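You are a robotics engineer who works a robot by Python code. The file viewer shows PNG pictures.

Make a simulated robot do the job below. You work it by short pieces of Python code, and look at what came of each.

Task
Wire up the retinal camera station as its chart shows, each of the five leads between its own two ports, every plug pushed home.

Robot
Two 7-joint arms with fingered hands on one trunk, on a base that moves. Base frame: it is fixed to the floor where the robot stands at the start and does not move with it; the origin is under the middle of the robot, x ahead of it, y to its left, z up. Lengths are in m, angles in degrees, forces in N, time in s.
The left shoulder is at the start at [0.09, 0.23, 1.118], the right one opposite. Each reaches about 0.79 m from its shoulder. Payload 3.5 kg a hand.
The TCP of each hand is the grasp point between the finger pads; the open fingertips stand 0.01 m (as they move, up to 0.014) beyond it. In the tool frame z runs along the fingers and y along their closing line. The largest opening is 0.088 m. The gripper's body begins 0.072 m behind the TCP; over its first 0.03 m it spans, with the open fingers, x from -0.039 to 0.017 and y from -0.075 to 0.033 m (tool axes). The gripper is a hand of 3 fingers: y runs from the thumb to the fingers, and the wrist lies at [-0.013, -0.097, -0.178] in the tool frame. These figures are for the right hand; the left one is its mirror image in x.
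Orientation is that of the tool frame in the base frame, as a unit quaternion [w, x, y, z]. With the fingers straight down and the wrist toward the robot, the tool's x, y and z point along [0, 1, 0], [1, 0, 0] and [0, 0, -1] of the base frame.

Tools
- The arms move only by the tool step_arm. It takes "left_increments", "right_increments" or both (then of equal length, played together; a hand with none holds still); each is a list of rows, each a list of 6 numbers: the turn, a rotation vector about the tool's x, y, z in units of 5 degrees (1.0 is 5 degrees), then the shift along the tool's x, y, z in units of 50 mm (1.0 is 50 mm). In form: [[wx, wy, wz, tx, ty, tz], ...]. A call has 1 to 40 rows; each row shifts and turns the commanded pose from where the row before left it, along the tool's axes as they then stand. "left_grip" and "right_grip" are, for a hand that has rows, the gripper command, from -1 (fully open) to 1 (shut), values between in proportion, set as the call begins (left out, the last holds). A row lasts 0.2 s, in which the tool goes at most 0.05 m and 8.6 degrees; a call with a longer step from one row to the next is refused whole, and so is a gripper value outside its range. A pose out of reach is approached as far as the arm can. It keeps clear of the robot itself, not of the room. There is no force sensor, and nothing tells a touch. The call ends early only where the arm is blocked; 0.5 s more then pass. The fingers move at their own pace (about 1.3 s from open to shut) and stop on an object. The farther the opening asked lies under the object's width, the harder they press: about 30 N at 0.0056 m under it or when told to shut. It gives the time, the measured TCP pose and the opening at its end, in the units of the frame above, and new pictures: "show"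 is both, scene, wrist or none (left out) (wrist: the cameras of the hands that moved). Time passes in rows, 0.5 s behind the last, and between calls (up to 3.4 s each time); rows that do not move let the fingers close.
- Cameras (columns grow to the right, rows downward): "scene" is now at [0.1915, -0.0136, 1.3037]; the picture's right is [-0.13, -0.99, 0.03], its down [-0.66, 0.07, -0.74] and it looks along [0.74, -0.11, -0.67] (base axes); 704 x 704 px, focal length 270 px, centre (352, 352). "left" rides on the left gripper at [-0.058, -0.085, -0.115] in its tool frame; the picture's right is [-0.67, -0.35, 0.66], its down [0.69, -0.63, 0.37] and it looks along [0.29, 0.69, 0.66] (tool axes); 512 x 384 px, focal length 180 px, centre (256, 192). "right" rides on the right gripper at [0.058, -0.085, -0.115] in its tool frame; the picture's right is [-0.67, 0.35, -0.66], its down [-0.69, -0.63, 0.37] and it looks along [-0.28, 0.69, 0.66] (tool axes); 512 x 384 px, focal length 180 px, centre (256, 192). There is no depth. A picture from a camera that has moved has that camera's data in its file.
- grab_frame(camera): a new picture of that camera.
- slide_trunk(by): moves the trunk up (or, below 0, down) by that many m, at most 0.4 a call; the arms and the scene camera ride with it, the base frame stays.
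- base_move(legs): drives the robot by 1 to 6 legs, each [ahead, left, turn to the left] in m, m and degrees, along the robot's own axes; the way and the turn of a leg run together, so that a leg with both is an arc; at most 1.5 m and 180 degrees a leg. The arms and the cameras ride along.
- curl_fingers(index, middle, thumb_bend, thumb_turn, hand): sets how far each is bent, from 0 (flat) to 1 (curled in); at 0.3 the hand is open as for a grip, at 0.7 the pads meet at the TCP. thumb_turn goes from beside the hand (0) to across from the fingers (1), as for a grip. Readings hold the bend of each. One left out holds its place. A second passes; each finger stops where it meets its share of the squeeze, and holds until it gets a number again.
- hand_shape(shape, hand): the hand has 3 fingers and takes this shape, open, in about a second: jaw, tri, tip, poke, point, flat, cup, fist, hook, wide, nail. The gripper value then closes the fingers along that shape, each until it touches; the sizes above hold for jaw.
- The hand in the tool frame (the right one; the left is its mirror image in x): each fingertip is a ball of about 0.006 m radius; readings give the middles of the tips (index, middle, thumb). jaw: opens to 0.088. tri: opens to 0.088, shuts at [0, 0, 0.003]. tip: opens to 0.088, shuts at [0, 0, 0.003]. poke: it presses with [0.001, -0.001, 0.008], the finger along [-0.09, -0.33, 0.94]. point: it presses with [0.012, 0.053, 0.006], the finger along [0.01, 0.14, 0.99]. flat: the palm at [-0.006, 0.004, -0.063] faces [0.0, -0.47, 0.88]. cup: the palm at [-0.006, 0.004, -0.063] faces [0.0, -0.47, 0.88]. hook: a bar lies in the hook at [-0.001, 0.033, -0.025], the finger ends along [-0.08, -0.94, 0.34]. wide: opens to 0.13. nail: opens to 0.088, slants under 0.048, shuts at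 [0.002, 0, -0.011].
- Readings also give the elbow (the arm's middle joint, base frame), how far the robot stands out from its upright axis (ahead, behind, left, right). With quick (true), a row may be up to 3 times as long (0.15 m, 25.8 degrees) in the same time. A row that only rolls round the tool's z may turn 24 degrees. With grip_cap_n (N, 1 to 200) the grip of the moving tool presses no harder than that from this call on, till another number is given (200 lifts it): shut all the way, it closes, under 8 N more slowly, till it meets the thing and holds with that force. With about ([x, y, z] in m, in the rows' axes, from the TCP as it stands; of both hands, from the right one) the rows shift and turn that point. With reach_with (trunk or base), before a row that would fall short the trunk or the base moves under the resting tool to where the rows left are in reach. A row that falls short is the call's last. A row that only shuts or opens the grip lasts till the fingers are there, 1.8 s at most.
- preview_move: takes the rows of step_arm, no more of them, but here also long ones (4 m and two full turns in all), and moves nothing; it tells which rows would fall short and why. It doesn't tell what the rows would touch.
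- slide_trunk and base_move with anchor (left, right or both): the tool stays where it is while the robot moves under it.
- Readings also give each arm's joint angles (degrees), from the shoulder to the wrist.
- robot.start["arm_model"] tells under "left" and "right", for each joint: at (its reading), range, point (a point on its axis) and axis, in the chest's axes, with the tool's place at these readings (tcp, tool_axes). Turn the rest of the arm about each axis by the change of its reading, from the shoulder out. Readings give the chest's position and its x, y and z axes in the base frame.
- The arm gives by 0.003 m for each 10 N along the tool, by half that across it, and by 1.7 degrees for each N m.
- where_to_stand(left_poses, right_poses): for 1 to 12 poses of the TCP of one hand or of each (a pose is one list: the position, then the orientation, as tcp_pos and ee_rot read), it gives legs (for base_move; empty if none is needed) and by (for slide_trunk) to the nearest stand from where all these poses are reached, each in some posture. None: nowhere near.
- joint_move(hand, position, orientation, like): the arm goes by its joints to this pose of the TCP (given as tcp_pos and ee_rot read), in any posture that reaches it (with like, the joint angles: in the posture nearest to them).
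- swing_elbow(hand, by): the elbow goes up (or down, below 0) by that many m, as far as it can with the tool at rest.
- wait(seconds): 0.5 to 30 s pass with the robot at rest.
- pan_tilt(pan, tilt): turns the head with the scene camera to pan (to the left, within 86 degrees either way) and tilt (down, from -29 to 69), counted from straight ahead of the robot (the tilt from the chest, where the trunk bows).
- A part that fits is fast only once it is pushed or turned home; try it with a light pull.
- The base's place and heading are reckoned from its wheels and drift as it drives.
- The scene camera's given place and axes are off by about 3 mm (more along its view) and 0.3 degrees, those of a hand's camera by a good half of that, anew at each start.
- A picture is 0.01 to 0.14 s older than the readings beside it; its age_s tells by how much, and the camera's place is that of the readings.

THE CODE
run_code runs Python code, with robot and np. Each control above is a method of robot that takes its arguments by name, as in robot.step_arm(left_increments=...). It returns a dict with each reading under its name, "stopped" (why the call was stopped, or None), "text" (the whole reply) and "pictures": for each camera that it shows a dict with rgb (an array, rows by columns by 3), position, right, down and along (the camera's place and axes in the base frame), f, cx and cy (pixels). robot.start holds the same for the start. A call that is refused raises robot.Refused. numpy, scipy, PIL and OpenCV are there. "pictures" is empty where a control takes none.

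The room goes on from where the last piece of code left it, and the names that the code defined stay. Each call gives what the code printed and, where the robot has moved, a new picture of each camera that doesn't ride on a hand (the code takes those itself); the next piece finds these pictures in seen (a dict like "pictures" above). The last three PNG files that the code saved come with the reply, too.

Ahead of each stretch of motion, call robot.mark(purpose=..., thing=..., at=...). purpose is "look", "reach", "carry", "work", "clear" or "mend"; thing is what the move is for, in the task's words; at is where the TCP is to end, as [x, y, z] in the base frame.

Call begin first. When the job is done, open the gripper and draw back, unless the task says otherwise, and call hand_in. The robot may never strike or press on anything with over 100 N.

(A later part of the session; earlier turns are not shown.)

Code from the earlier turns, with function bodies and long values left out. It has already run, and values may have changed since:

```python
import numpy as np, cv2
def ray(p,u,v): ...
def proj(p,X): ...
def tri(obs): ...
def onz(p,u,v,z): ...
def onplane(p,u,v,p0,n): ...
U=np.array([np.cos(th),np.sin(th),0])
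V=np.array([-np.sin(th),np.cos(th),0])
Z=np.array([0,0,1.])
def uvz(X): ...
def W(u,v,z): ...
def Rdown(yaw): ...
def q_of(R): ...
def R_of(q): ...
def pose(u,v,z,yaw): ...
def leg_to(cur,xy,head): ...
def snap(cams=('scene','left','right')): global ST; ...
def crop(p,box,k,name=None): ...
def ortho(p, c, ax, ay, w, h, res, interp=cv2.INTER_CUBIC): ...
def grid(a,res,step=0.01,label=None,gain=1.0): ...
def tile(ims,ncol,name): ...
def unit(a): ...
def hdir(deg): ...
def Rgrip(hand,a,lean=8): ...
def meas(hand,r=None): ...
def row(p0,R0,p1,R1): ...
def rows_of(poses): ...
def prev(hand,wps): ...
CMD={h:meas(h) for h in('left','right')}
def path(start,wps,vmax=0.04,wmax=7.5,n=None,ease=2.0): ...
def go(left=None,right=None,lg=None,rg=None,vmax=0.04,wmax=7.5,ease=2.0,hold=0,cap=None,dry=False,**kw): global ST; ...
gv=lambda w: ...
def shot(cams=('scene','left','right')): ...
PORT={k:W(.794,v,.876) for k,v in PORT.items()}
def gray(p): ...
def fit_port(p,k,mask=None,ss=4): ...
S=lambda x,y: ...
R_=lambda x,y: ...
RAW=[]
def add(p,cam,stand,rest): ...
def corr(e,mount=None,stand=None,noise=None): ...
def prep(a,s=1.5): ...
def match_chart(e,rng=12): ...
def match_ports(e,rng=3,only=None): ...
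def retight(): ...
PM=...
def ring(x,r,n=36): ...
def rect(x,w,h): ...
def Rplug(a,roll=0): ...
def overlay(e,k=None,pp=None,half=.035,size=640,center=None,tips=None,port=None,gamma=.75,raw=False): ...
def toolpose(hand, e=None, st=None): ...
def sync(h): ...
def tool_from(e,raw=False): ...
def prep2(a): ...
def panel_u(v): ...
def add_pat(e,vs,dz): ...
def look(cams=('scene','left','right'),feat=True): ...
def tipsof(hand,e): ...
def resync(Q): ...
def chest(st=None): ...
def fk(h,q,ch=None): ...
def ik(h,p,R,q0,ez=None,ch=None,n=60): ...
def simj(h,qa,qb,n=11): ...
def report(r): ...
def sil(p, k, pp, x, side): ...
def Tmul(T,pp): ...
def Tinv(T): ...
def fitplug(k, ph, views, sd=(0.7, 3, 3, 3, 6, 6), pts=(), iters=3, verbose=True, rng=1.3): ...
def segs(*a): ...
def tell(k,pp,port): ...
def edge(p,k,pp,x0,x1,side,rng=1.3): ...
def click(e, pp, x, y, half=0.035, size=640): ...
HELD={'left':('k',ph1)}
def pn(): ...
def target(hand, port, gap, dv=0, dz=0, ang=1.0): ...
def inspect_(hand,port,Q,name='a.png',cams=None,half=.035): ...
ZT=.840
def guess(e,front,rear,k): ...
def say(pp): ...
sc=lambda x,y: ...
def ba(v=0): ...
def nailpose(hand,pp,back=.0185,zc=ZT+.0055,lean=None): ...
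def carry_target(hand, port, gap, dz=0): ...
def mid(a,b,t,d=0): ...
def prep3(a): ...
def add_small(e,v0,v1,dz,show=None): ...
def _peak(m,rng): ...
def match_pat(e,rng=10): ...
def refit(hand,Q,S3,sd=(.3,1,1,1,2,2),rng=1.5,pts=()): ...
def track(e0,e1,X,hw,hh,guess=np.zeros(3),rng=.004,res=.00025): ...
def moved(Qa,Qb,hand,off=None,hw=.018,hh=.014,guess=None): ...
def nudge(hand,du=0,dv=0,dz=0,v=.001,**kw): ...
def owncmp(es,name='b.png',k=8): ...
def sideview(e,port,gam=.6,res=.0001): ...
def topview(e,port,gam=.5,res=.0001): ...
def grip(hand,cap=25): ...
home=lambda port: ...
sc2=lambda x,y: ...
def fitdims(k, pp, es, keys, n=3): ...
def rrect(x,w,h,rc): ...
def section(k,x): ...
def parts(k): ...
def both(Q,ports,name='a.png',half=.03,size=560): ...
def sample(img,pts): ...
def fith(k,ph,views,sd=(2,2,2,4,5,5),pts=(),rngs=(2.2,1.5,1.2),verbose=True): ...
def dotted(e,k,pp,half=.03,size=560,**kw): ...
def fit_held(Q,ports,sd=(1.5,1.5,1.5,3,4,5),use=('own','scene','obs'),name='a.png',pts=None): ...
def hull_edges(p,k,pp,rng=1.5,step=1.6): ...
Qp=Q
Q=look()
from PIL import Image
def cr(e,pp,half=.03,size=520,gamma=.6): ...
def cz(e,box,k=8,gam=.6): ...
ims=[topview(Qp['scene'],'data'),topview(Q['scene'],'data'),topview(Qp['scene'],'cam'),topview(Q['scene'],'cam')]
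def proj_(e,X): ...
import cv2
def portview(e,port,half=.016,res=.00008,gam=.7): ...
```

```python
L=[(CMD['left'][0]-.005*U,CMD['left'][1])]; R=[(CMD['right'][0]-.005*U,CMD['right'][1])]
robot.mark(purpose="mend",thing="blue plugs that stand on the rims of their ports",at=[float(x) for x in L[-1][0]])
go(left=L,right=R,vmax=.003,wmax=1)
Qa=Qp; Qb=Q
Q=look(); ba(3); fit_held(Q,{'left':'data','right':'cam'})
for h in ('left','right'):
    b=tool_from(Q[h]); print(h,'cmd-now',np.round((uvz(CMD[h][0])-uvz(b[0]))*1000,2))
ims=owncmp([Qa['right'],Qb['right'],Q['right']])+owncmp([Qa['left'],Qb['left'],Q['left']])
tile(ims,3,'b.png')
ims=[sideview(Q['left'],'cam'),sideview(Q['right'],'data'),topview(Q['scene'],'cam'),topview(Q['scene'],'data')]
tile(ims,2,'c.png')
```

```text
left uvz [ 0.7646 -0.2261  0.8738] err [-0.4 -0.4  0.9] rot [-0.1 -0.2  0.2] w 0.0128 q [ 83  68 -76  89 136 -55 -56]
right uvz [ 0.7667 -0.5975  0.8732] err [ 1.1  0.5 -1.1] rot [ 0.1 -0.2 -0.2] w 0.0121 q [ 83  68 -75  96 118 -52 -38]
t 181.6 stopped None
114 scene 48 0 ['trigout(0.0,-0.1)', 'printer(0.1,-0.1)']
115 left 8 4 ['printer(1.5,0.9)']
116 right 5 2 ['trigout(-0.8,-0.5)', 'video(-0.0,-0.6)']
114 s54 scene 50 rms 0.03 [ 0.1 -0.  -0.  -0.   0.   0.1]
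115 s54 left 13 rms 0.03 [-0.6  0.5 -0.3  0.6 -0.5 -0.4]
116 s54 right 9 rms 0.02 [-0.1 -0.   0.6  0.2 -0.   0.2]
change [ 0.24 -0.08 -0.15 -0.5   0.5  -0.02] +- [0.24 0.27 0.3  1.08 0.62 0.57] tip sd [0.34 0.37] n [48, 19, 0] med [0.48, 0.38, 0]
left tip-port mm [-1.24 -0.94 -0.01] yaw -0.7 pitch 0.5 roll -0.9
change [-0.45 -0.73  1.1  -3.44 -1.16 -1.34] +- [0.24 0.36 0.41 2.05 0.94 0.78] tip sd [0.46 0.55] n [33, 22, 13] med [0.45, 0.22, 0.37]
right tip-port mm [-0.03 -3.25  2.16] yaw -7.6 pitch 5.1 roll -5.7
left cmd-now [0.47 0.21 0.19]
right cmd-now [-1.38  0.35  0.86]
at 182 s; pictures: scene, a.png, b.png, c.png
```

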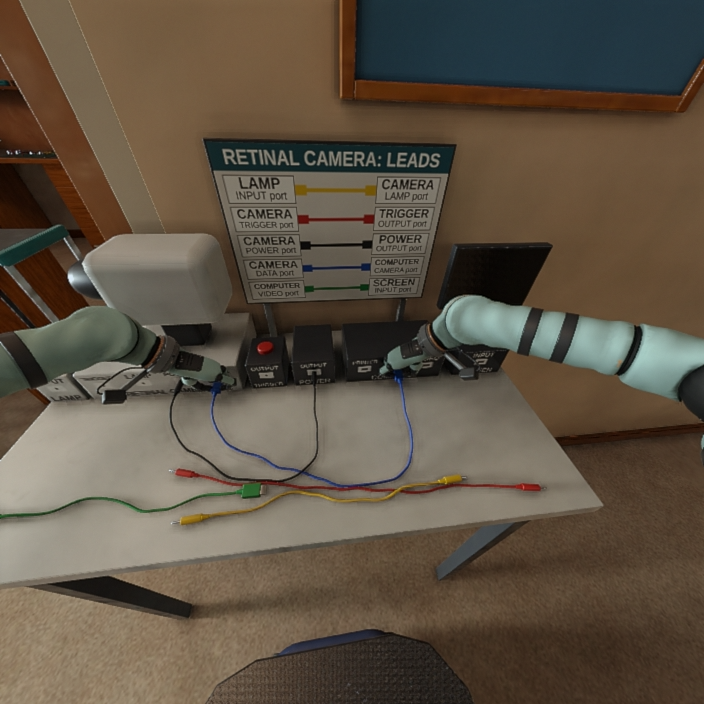

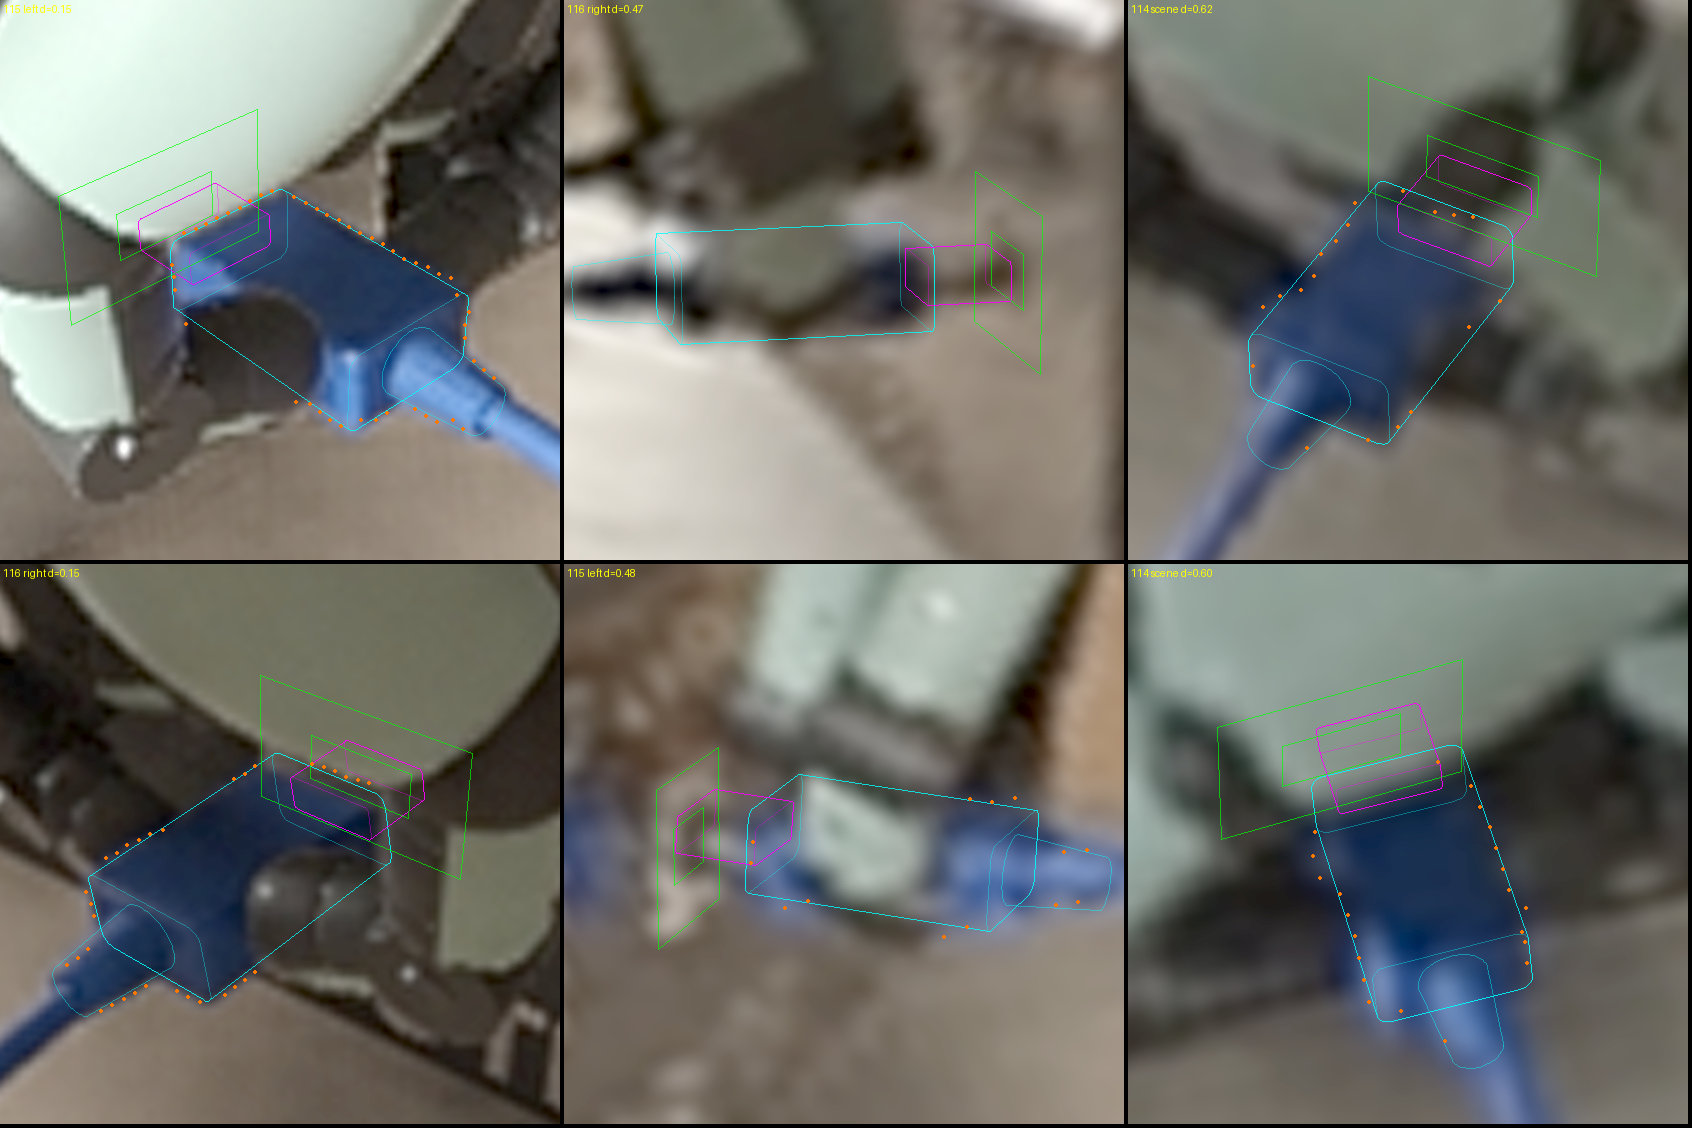

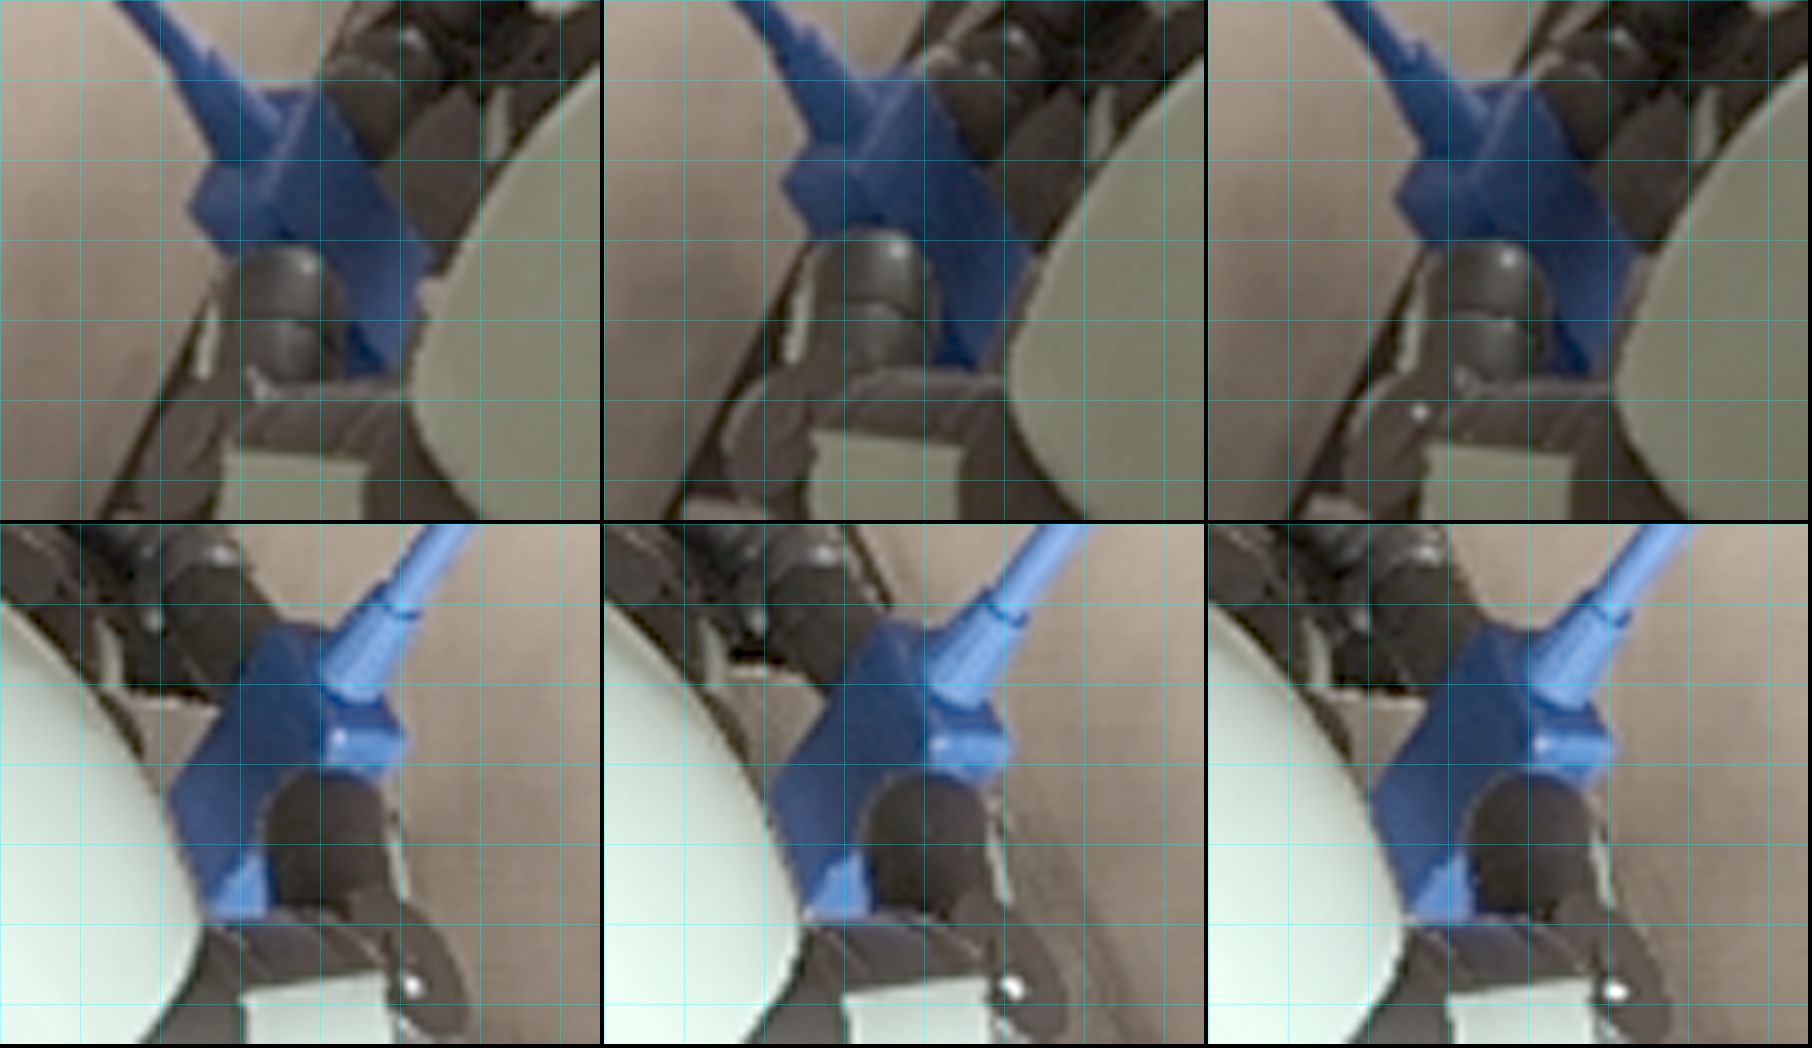

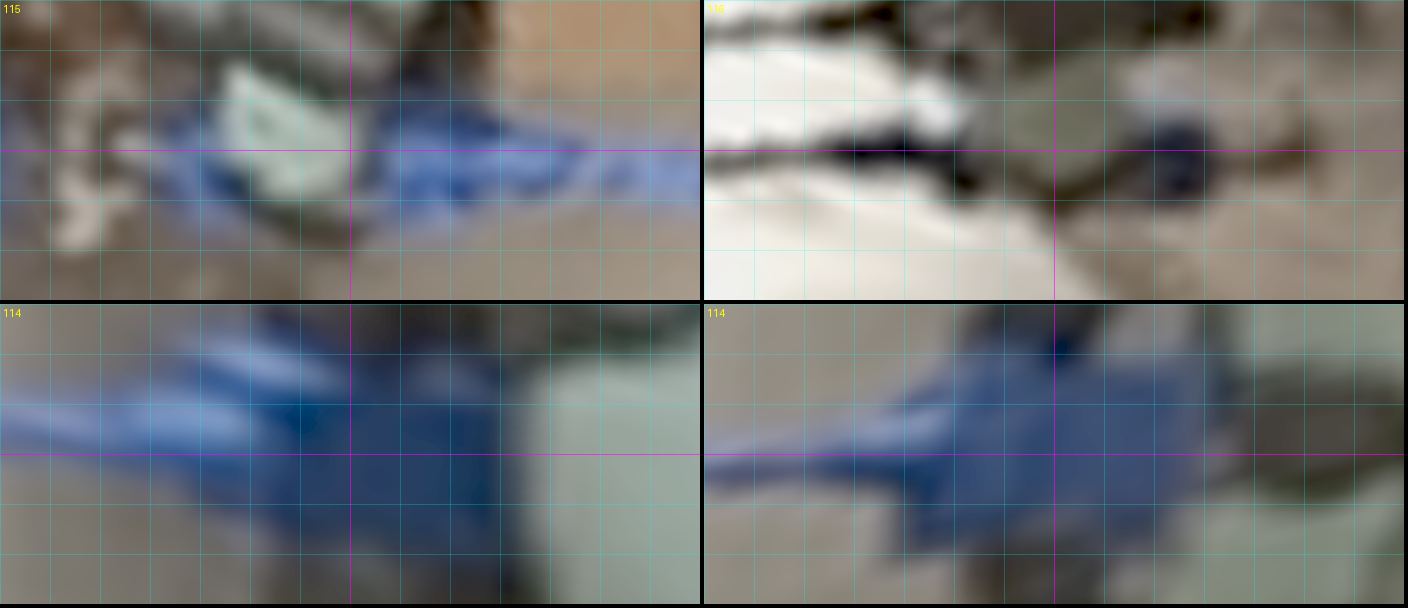

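```python
def bluemask(rgb):
    a=rgb.astype(float); return (a[...,2]-(a[...,0]+a[...,1])/2)/(a.sum(-1)/3+20)
out=[]
for i in range(84,108):
    e=RAW[i]
    if e['cam']=='scene': continue
    m=(bluemask(e['raw']['rgb'])>.35).astype(np.uint8)
    m=cv2.erode(m,np.ones((5,5),np.uint8))
    n,lab,st,cen=cv2.connectedComponentsWithStats(m)
    c=[(int(st[j,4]),np.round(cen[j]).astype(int).tolist()) for j in range(1,n) if st[j,4]>25]
    print(i,e['cam'],np.round(uvz(np.array(e['raw']['position'])),3),c)
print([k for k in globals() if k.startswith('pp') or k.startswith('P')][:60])
```

```text
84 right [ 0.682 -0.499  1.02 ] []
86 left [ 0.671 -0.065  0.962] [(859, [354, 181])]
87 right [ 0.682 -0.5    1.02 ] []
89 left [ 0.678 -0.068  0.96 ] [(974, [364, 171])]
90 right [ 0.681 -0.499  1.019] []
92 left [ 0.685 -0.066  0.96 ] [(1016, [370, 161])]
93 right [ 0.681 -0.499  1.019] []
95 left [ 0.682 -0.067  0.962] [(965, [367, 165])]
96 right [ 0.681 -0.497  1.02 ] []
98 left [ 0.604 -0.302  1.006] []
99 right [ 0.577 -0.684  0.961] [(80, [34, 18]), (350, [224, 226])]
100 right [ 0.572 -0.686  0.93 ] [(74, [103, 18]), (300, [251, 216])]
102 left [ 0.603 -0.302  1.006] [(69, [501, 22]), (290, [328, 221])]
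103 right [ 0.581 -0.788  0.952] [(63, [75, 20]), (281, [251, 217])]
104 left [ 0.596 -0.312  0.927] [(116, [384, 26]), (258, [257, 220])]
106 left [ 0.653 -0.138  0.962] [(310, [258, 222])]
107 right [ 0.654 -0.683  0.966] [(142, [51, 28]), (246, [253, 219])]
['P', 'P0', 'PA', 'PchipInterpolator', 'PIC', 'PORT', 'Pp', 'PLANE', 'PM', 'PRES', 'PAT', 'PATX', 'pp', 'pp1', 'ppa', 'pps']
at 182 s; pictures: none, as the robot has not moved
```

```python
def G(a,gam=.7): return Image.fromarray(((np.asarray(a).astype(float)/255)**gam*255).astype(np.uint8))
def cropc(e,c,h=36,k=9,gam=.7):
    a=e['raw']['rgb']; x0=max(0,int(c[0])-h); y0=max(0,int(c[1])-h)
    return G(cv2.resize(a[y0:y0+2*h,x0:x0+2*h],None,fx=k,fy=k,interpolation=cv2.INTER_CUBIC),gam)
tile([cropc(RAW[99],(224,226),32,8),cropc(RAW[100],(251,216),32,8),cropc(RAW[102],(328,221),32,8),cropc(RAW[86],(354,181),42,6),cropc(RAW[95],(367,165),42,6),cropc(RAW[104],(257,220),32,8)],3,'b.png')
```

```text
at 182 s; pictures: b.png
```

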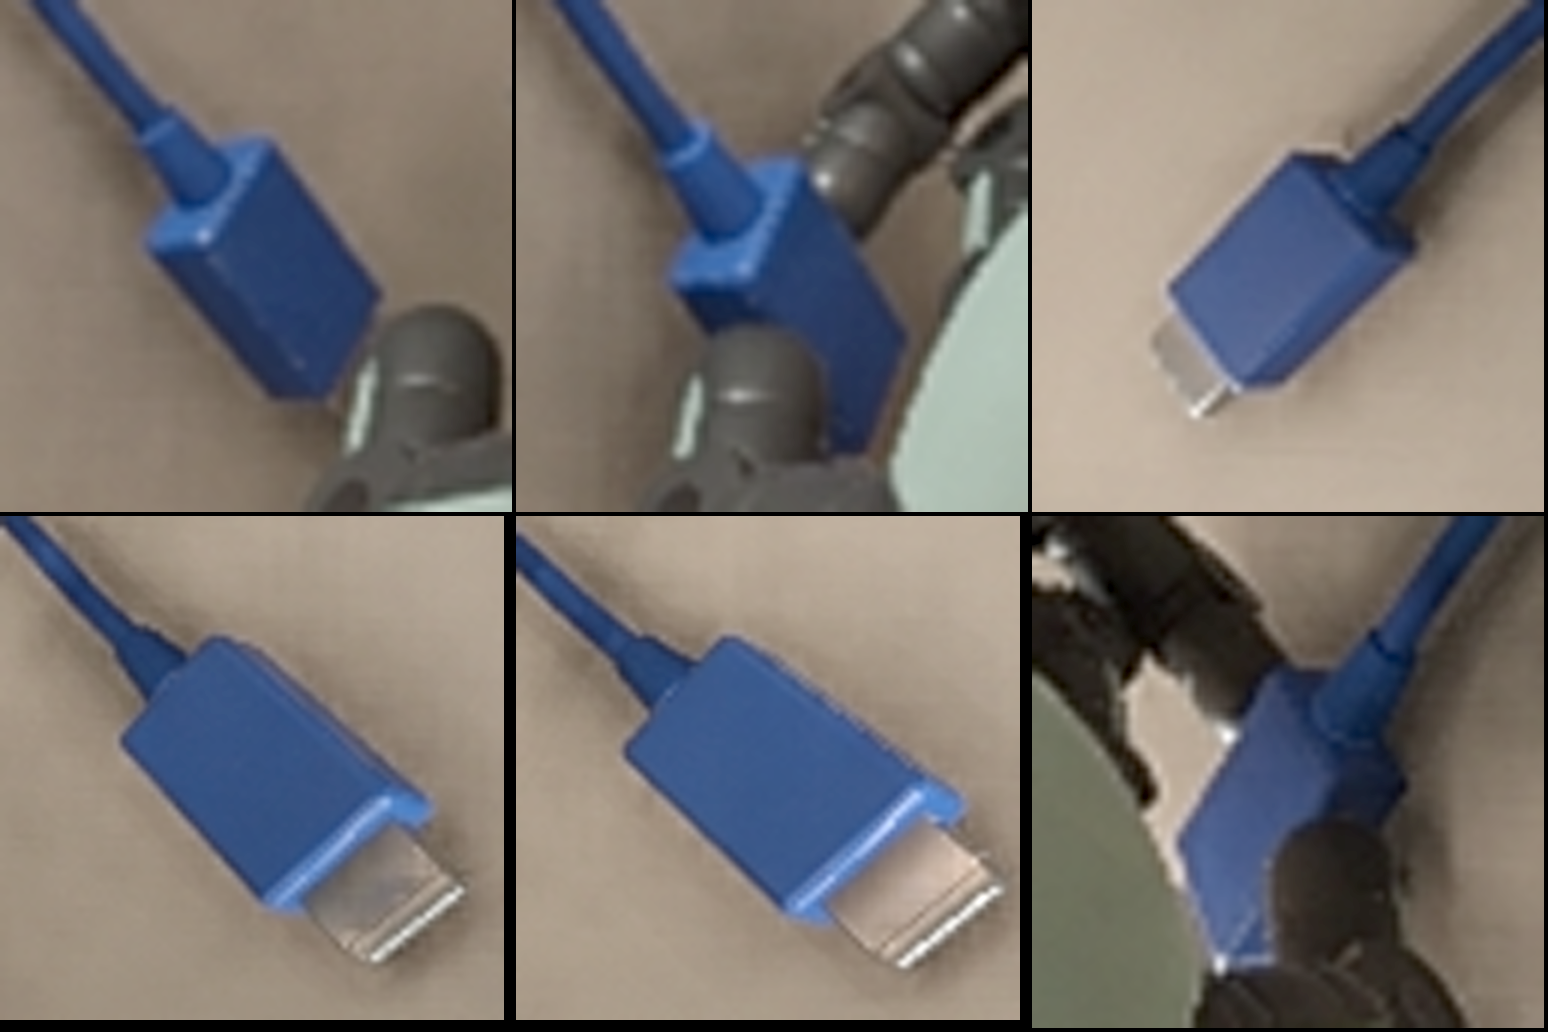

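```python
cs={86:(354,181),89:(364,171),92:(370,161),95:(367,165)}
ims=[]
for i,c in cs.items():
    a=RAW[i]['raw']['rgb']; x0=c[0]+2; y0=c[1]+2
    ims.append(G(cv2.resize(a[y0:y0+40,x0:x0+40],None,fx=16,fy=16,interpolation=cv2.INTER_LANCZOS4),1.0))
tile(ims,2,'b.png')
```

```text
at 182 s; pictures: b.png
```

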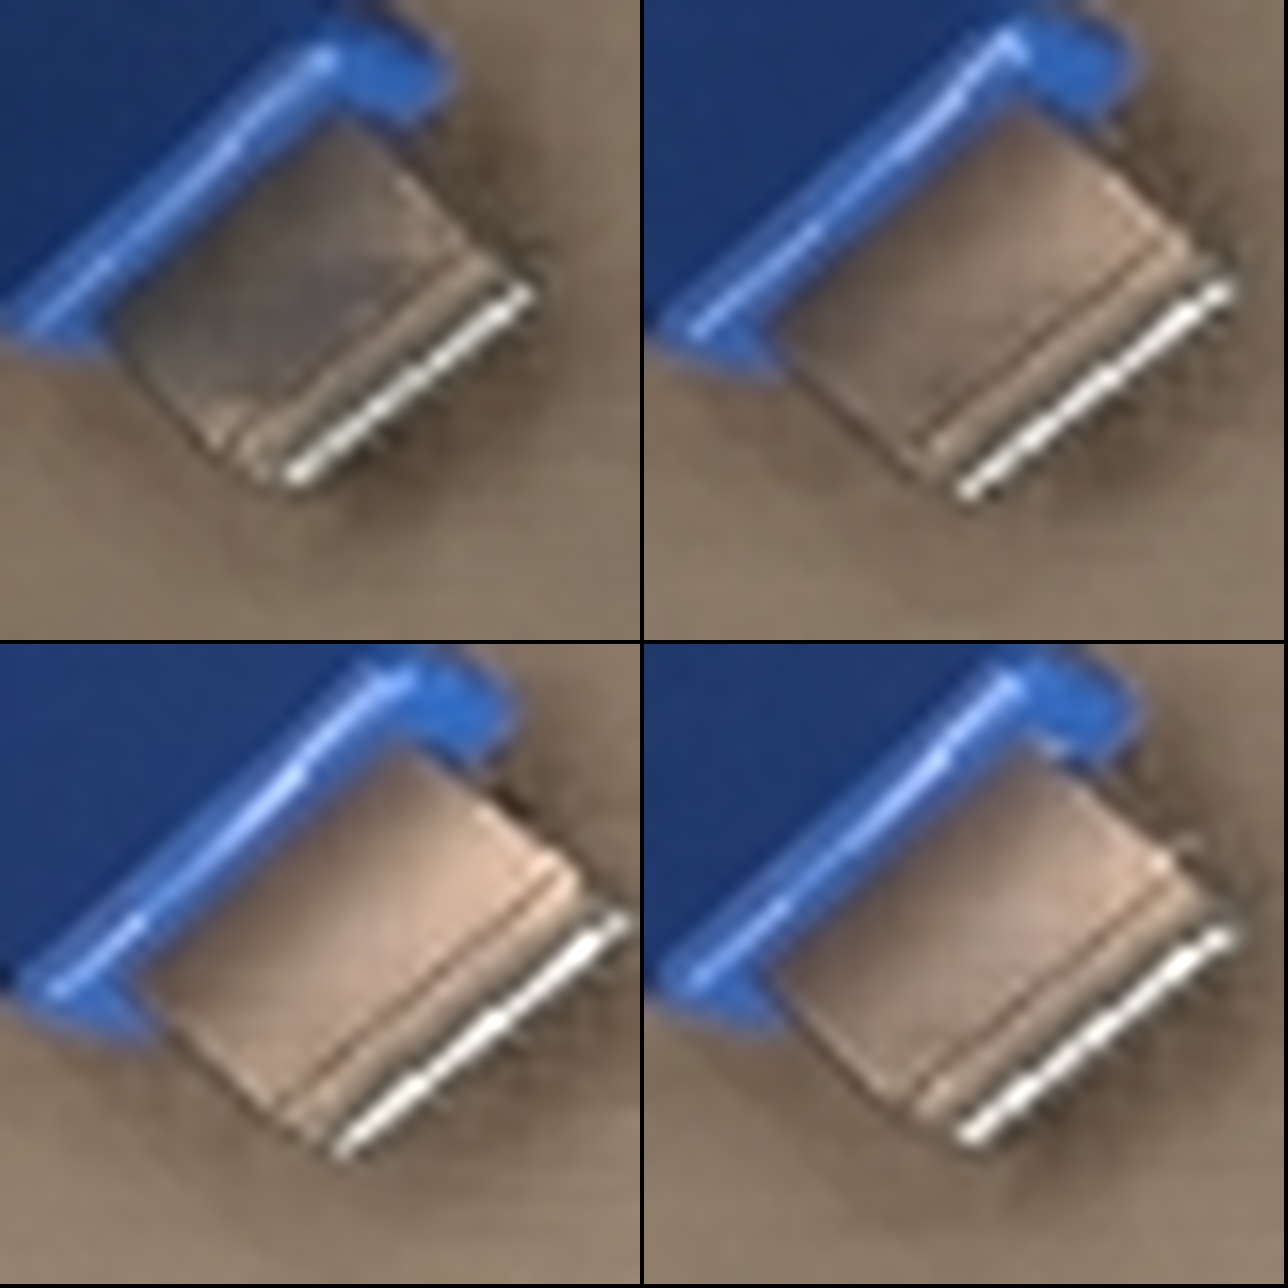

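```python
from scipy.optimize import least_squares
from scipy.spatial.transform import Rotation as Rot
# clicks from the 16x crops (x0,y0 = c+2)
def px(i,x,y,tx,ty): 
    c=cs[i]; return np.array([c[0]+2+(x-tx+.5)/16-.5,c[1]+2+(y-ty+.5)/16-.5])
cl={86:dict(rootA=(108,328),rootB=(345,112),tipA=(228,452),tipB=(468,250),lowA=(285,487),lowB=(538,287),t=(0,0)),
    89:dict(rootA=(772,338),rootB=(1020,98),tipA=(915,455),tipB=(1180,232),lowA=(958,497),lowB=(1238,283),t=(644,0)),
    92:dict(rootA=(135,990),rootB=(400,748),tipA=(280,1115),tipB=(562,860),lowA=(335,1160),lowB=(630,915),t=(0,644)),
    95:dict(rootA=(768,978),rootB=(1030,735),tipA=(905,1100),tipB=(1180,868),lowA=(960,1145),lowB=(1238,930),t=(644,644))}
for i,d in cl.items():
    p=corr(RAW[i]); 
    def on(n,z): 
        q=px(i,*d[n],*d['t']); return np.array(onz(p,q[0]+.5,q[1]+.5,z))
    zt=ZT+.0047+.0022
    A,B,C,D=[on(n,zt) for n in ('rootA','rootB','tipA','tipB')]
    E,F=[on(n,ZT+.0047-.0022) for n in ('lowA','lowB')]
    print(i,'width',np.round([np.linalg.norm(A-B)*1000,np.linalg.norm(C-D)*1000,np.linalg.norm(E-F)*1000],1),'len top',round(np.linalg.norm((C+D-A-B)/2)*1000,1),'len low',round(np.linalg.norm(((E+F-A-B)/2)[:2])*1000,1))
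```

```text
86 width [11.5 10.8 11.3] len top 6.4 len low 7.3
89 width [11.4 10.9 11.2] len top 6.6 len low 7.4
92 width [11.1 11.3 11.5] len top 6.4 len low 7.4
95 width [11.5 11.  10.9] len top 6.6 len low 7.6
at 182 s; pictures: none, as the robot has not moved
```

```python
PM['b']['pl']=.0074; PM['b']['pw']=.0115
resync(Q)
tl=target('left','data',.0086,dv=0.0001,dz=-.0004,ang=0)
print(np.round((uvz(tl[0])-uvz(CMD['left'][0]))*1000,2))
robot.mark(purpose="mend",thing="blue plug at CAMERA DATA",at=[float(x) for x in tl[0]])
go(left=[tl],vmax=.001,wmax=1)
Qc=Q
Q=look(); ba(3); hr=HELD['right']; fit_held(Q,{'left':'data'}); 
b=tool_from(Q['left']); print('cmd-now',np.round((uvz(CMD['left'][0])-uvz(b[0]))*1000,2))
moved(Qc,Q,'left',off=[0,-.01,-.10],hw=.035,hh=.03)
tile([sideview(Q['right'],'data'),topview(Q['scene'],'data')],2,'c.png')
```

```text
left cmd moved by [-0.5 -0.2 -0.2] [ 0.03 -0.09 -0.01]
right cmd moved by [ 1.4 -0.3 -0.9] [-0.02 -0.13  0.04]
[ 1.64  1.02 -0.38]
left uvz [ 0.7655 -0.2257  0.8734] err [-0.7 -0.8  1. ] rot [-0.1 -0.1  0.3] w 0.0128 q [ 83  68 -76  89 136 -55 -56]
right uvz [ 0.7664 -0.5976  0.8731] err [-0.5  0.8 -0.4] rot [ 0.1 -0.1 -0.2] w 0.0121 q [ 83  68 -75  96 118 -52 -38]
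t 182.6 stopped None
117 scene 48 0 ['lampin(-0.0,0.1)', 'trigout(0.1,-0.0)', 'printer(0.2,0.0)']
118 left 8 4 []
119 right 5 2 ['trigout(-0.6,-0.2)', 'video(0.3,-0.3)']
117 s55 scene 51 rms 0.03 [ 0.1 -0.  -0.  -0.   0.1  0.1]
118 s55 left 12 rms 0.02 [-0.5 -0.8  0.4 -1.  -1.  -0.7]
119 s55 right 9 rms 0.03 [-0.2 -0.3  0.4  0.1 -0.3  0.1]
change [ 0.13 -0.42 -0.13 -0.43  0.08 -0.74] +- [0.26 0.28 0.33 1.08 0.67 0.6 ] tip sd [0.34 0.39] n [48, 19, 0] med [0.49, 0.31, 0]
left tip-port mm [-1.42 -1.12 -0.37] yaw -1.5 pitch 0.3 roll -1.3
cmd-now [ 0.34  0.71 -0.21]
right ncc 0.914 [0.9  0.44]
scene ncc 0.985 [ 0.55 -0.67]
hand moved [ 1.12  0.19 -0.26] by own camera [ 1.28  0.28 -0.16]
at 183 s; pictures: scene, a.png, c.png
```

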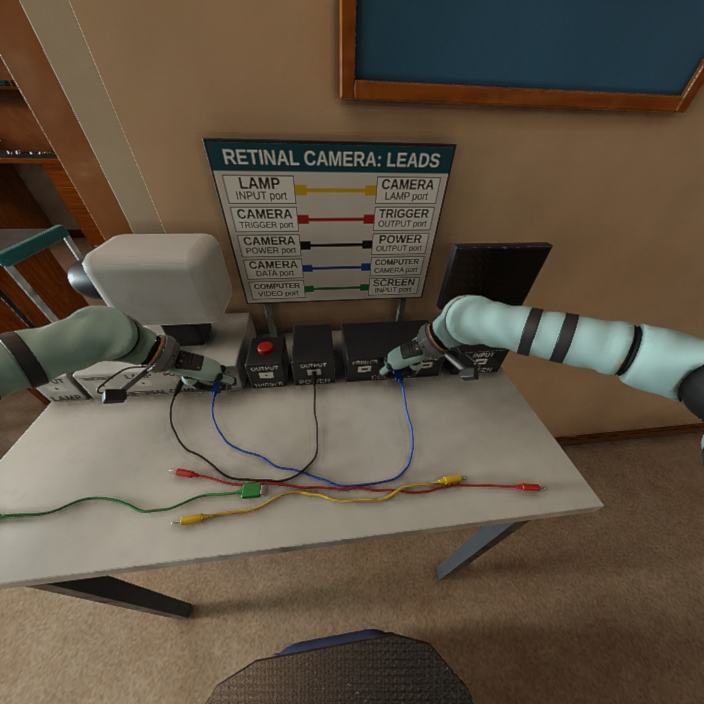

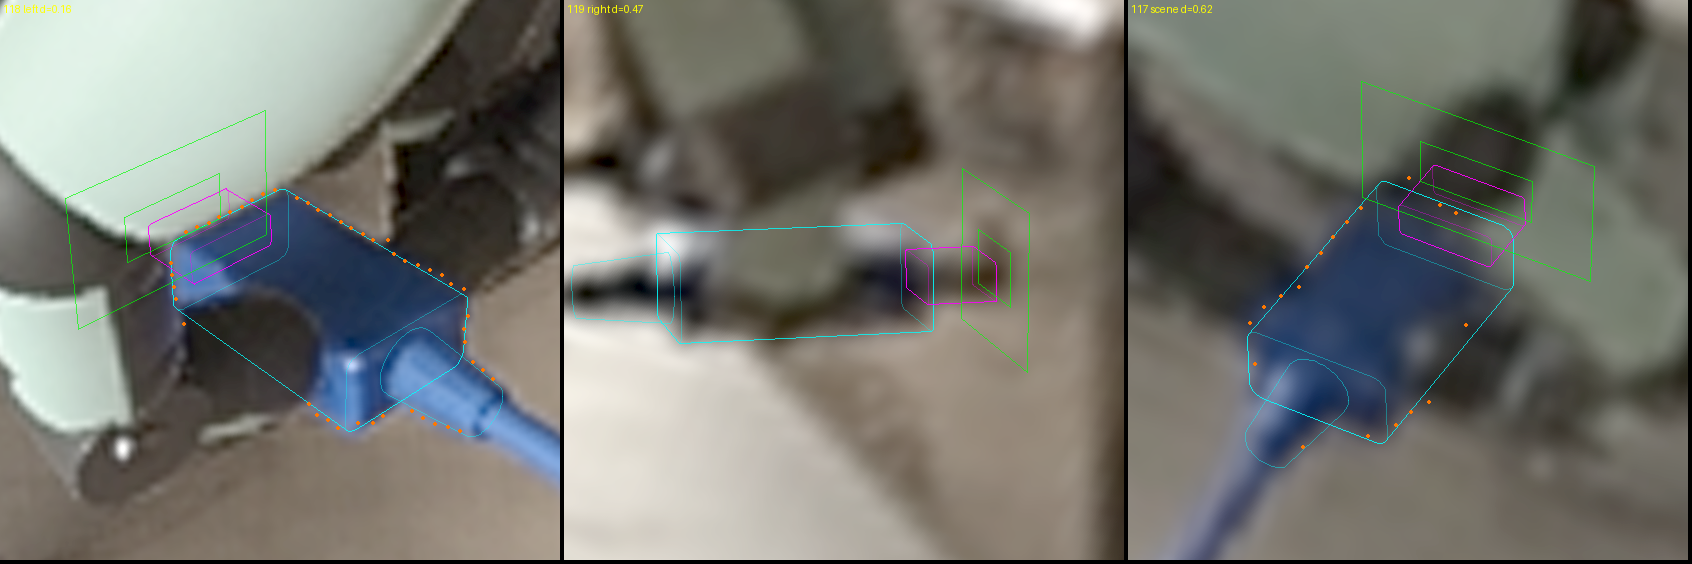

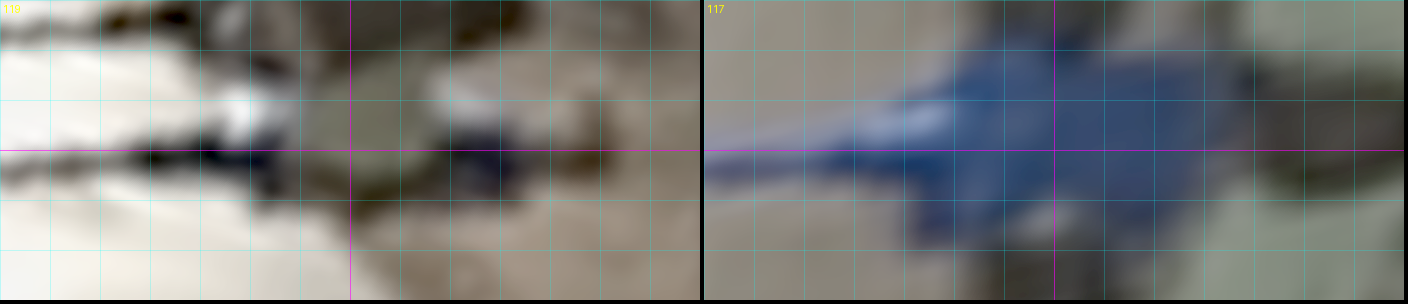

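```python
p,Rr=CMD['left']
L=[(p+.0003*U+.0006*V,Rr),(p+.0035*U+.0006*V,Rr)]
robot.mark(purpose="work",thing="blue plug into CAMERA DATA",at=[float(x) for x in L[-1][0]])
go(left=L,vmax=.0008,wmax=1)
Qc=Q
Q=look(); ba(3); fit_held(Q,{'left':'data'}); 
b=tool_from(Q['left']); print('cmd-now',np.round((uvz(CMD['left'][0])-uvz(b[0]))*1000,2))
moved(Qc,Q,'left',off=[0,-.01,-.10],hw=.035,hh=.03)
tile([sideview(Qc['right'],'data'),topview(Qc['scene'],'data'),sideview(Q['right'],'data'),topview(Q['scene'],'data')],2,'c.png')
```

```text
left uvz [ 0.7689 -0.224   0.8732] err [-0.8  0.2  0.8] rot [-0.1 -0.1  0.3] w 0.0127 q [ 83  68 -76  88 136 -56 -57]
right uvz [ 0.7664 -0.5973  0.8732] err [-0.5  1.1 -0.3] rot [ 0.1 -0.1 -0.2] w 0.0121 q [ 83  67 -75  95 118 -52 -38]
t 184.4 stopped None
120 scene 48 0 ['lampin(0.1,0.0)', 'trigout(0.0,-0.1)', 'printer(0.2,0.0)']
121 left 8 4 []
122 right 5 2 ['video(0.2,-0.3)']
120 s56 scene 51 rms 0.03 [ 0.   0.  -0.  -0.  -0.   0.1]
121 s56 left 12 rms 0.03 [-0.   0.1  0.8 -1.3 -0.2  1.5]
122 s56 right 8 rms 0.03 [-0.2 -0.3  0.4  0.3 -0.1  0.2]
change [-0.96  0.72  0.8   1.32 -1.75  1.89] +- [0.29 0.3  0.37 1.24 0.72 0.65] tip sd [0.36 0.44] n [49, 23, 0] med [0.47, 0.38, 0]
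left tip-port mm [0.62 0.82 0.78] yaw 0.4 pitch 2.1 roll -0.0
cmd-now [ 0.84  0.36 -0.31]
right ncc 0.863 [ 2.02 -0.29]
scene ncc 0.972 [ 0.72 -1.46]
hand moved [2.1  0.46 0.28] by own camera [2.99 0.95 0.14]
at 185 s; pictures: scene, a.png, c.png
```

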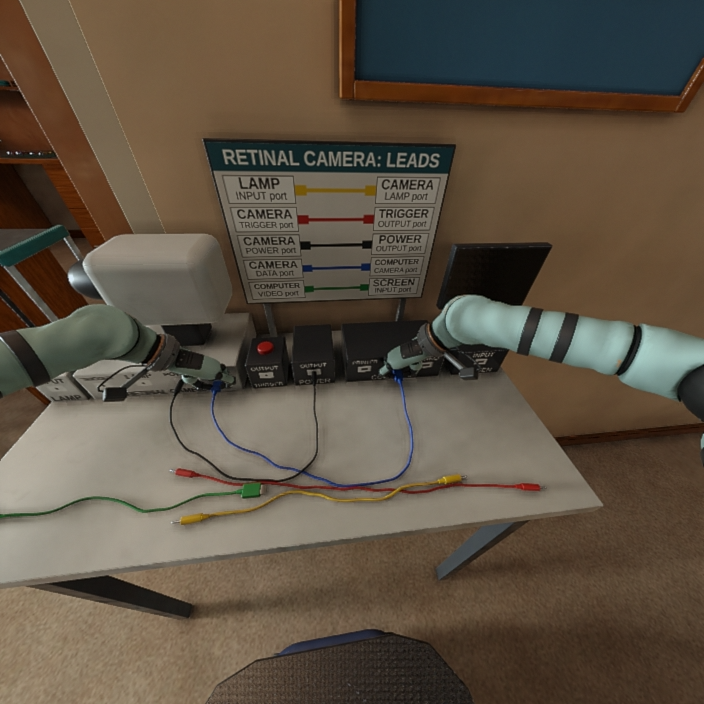

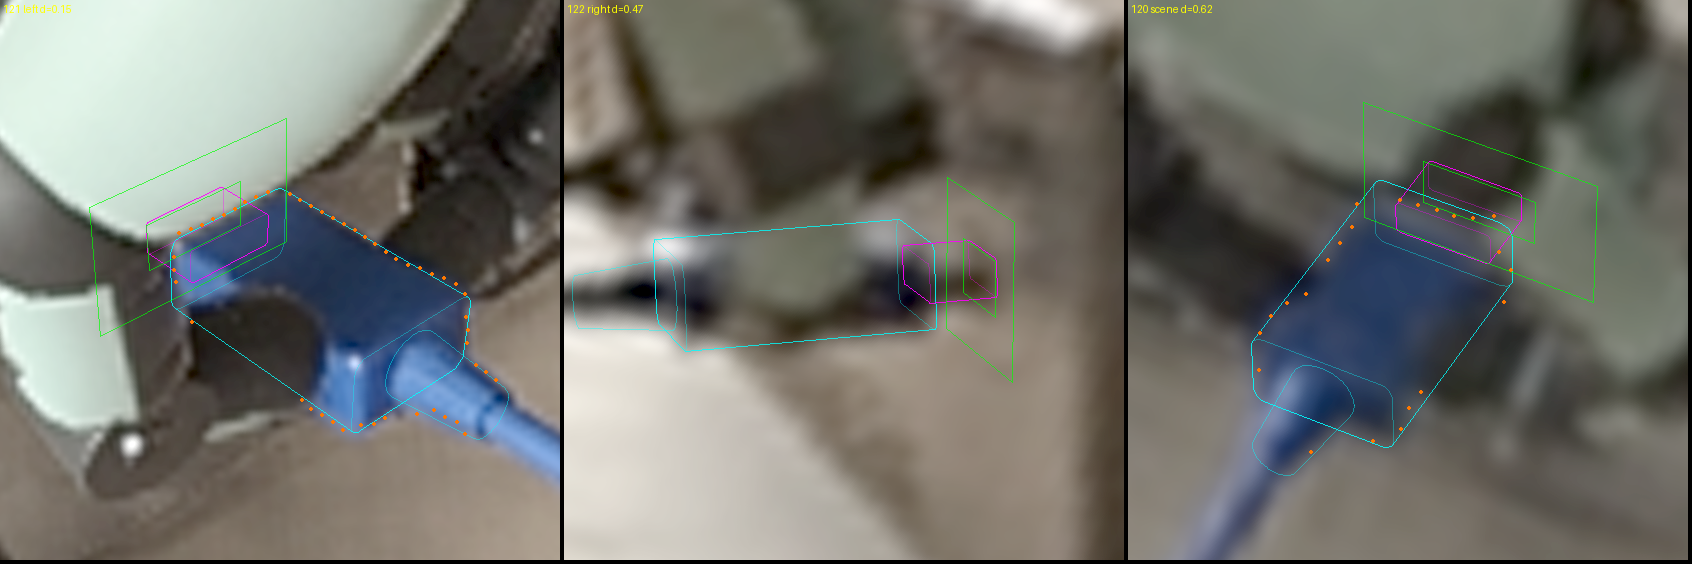

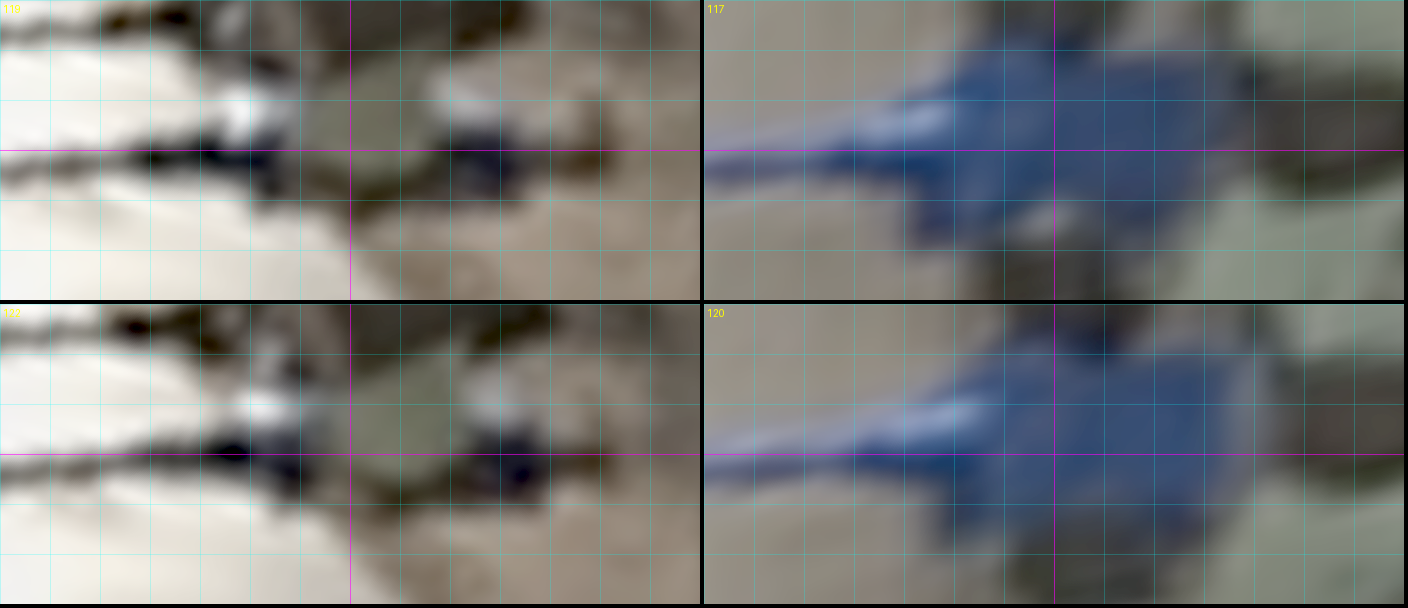

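```python
ims=owncmp([RAW[109],RAW[112],RAW[115],RAW[118],RAW[121]])
tile(ims,3,'b.png')
def shift_(a,b,c,h):
    A=cv2.resize(a['raw']['rgb'][c[1]-h:c[1]+h,c[0]-h:c[0]+h].astype(np.float32),None,fx=8,fy=8,interpolation=cv2.INTER_CUBIC)
    B=cv2.resize(b['raw']['rgb'][c[1]-h-4:c[1]+h+4,c[0]-h-4:c[0]+h+4].astype(np.float32),None,fx=8,fy=8,interpolation=cv2.INTER_CUBIC)
    r=cv2.matchTemplate(B,A,cv2.TM_CCOEFF_NORMED); _,m,_,l=cv2.minMaxLoc(r); return np.round((np.array(l)-32)/8,2),round(m,2)
a=RAW[118]['raw']['rgb']
tile([G(cv2.resize(a[170:270,220:320],None,fx=8,fy=8,interpolation=cv2.INTER_CUBIC))],1,'c.png')
```

```text
at 185 s; pictures: b.png, c.png
```

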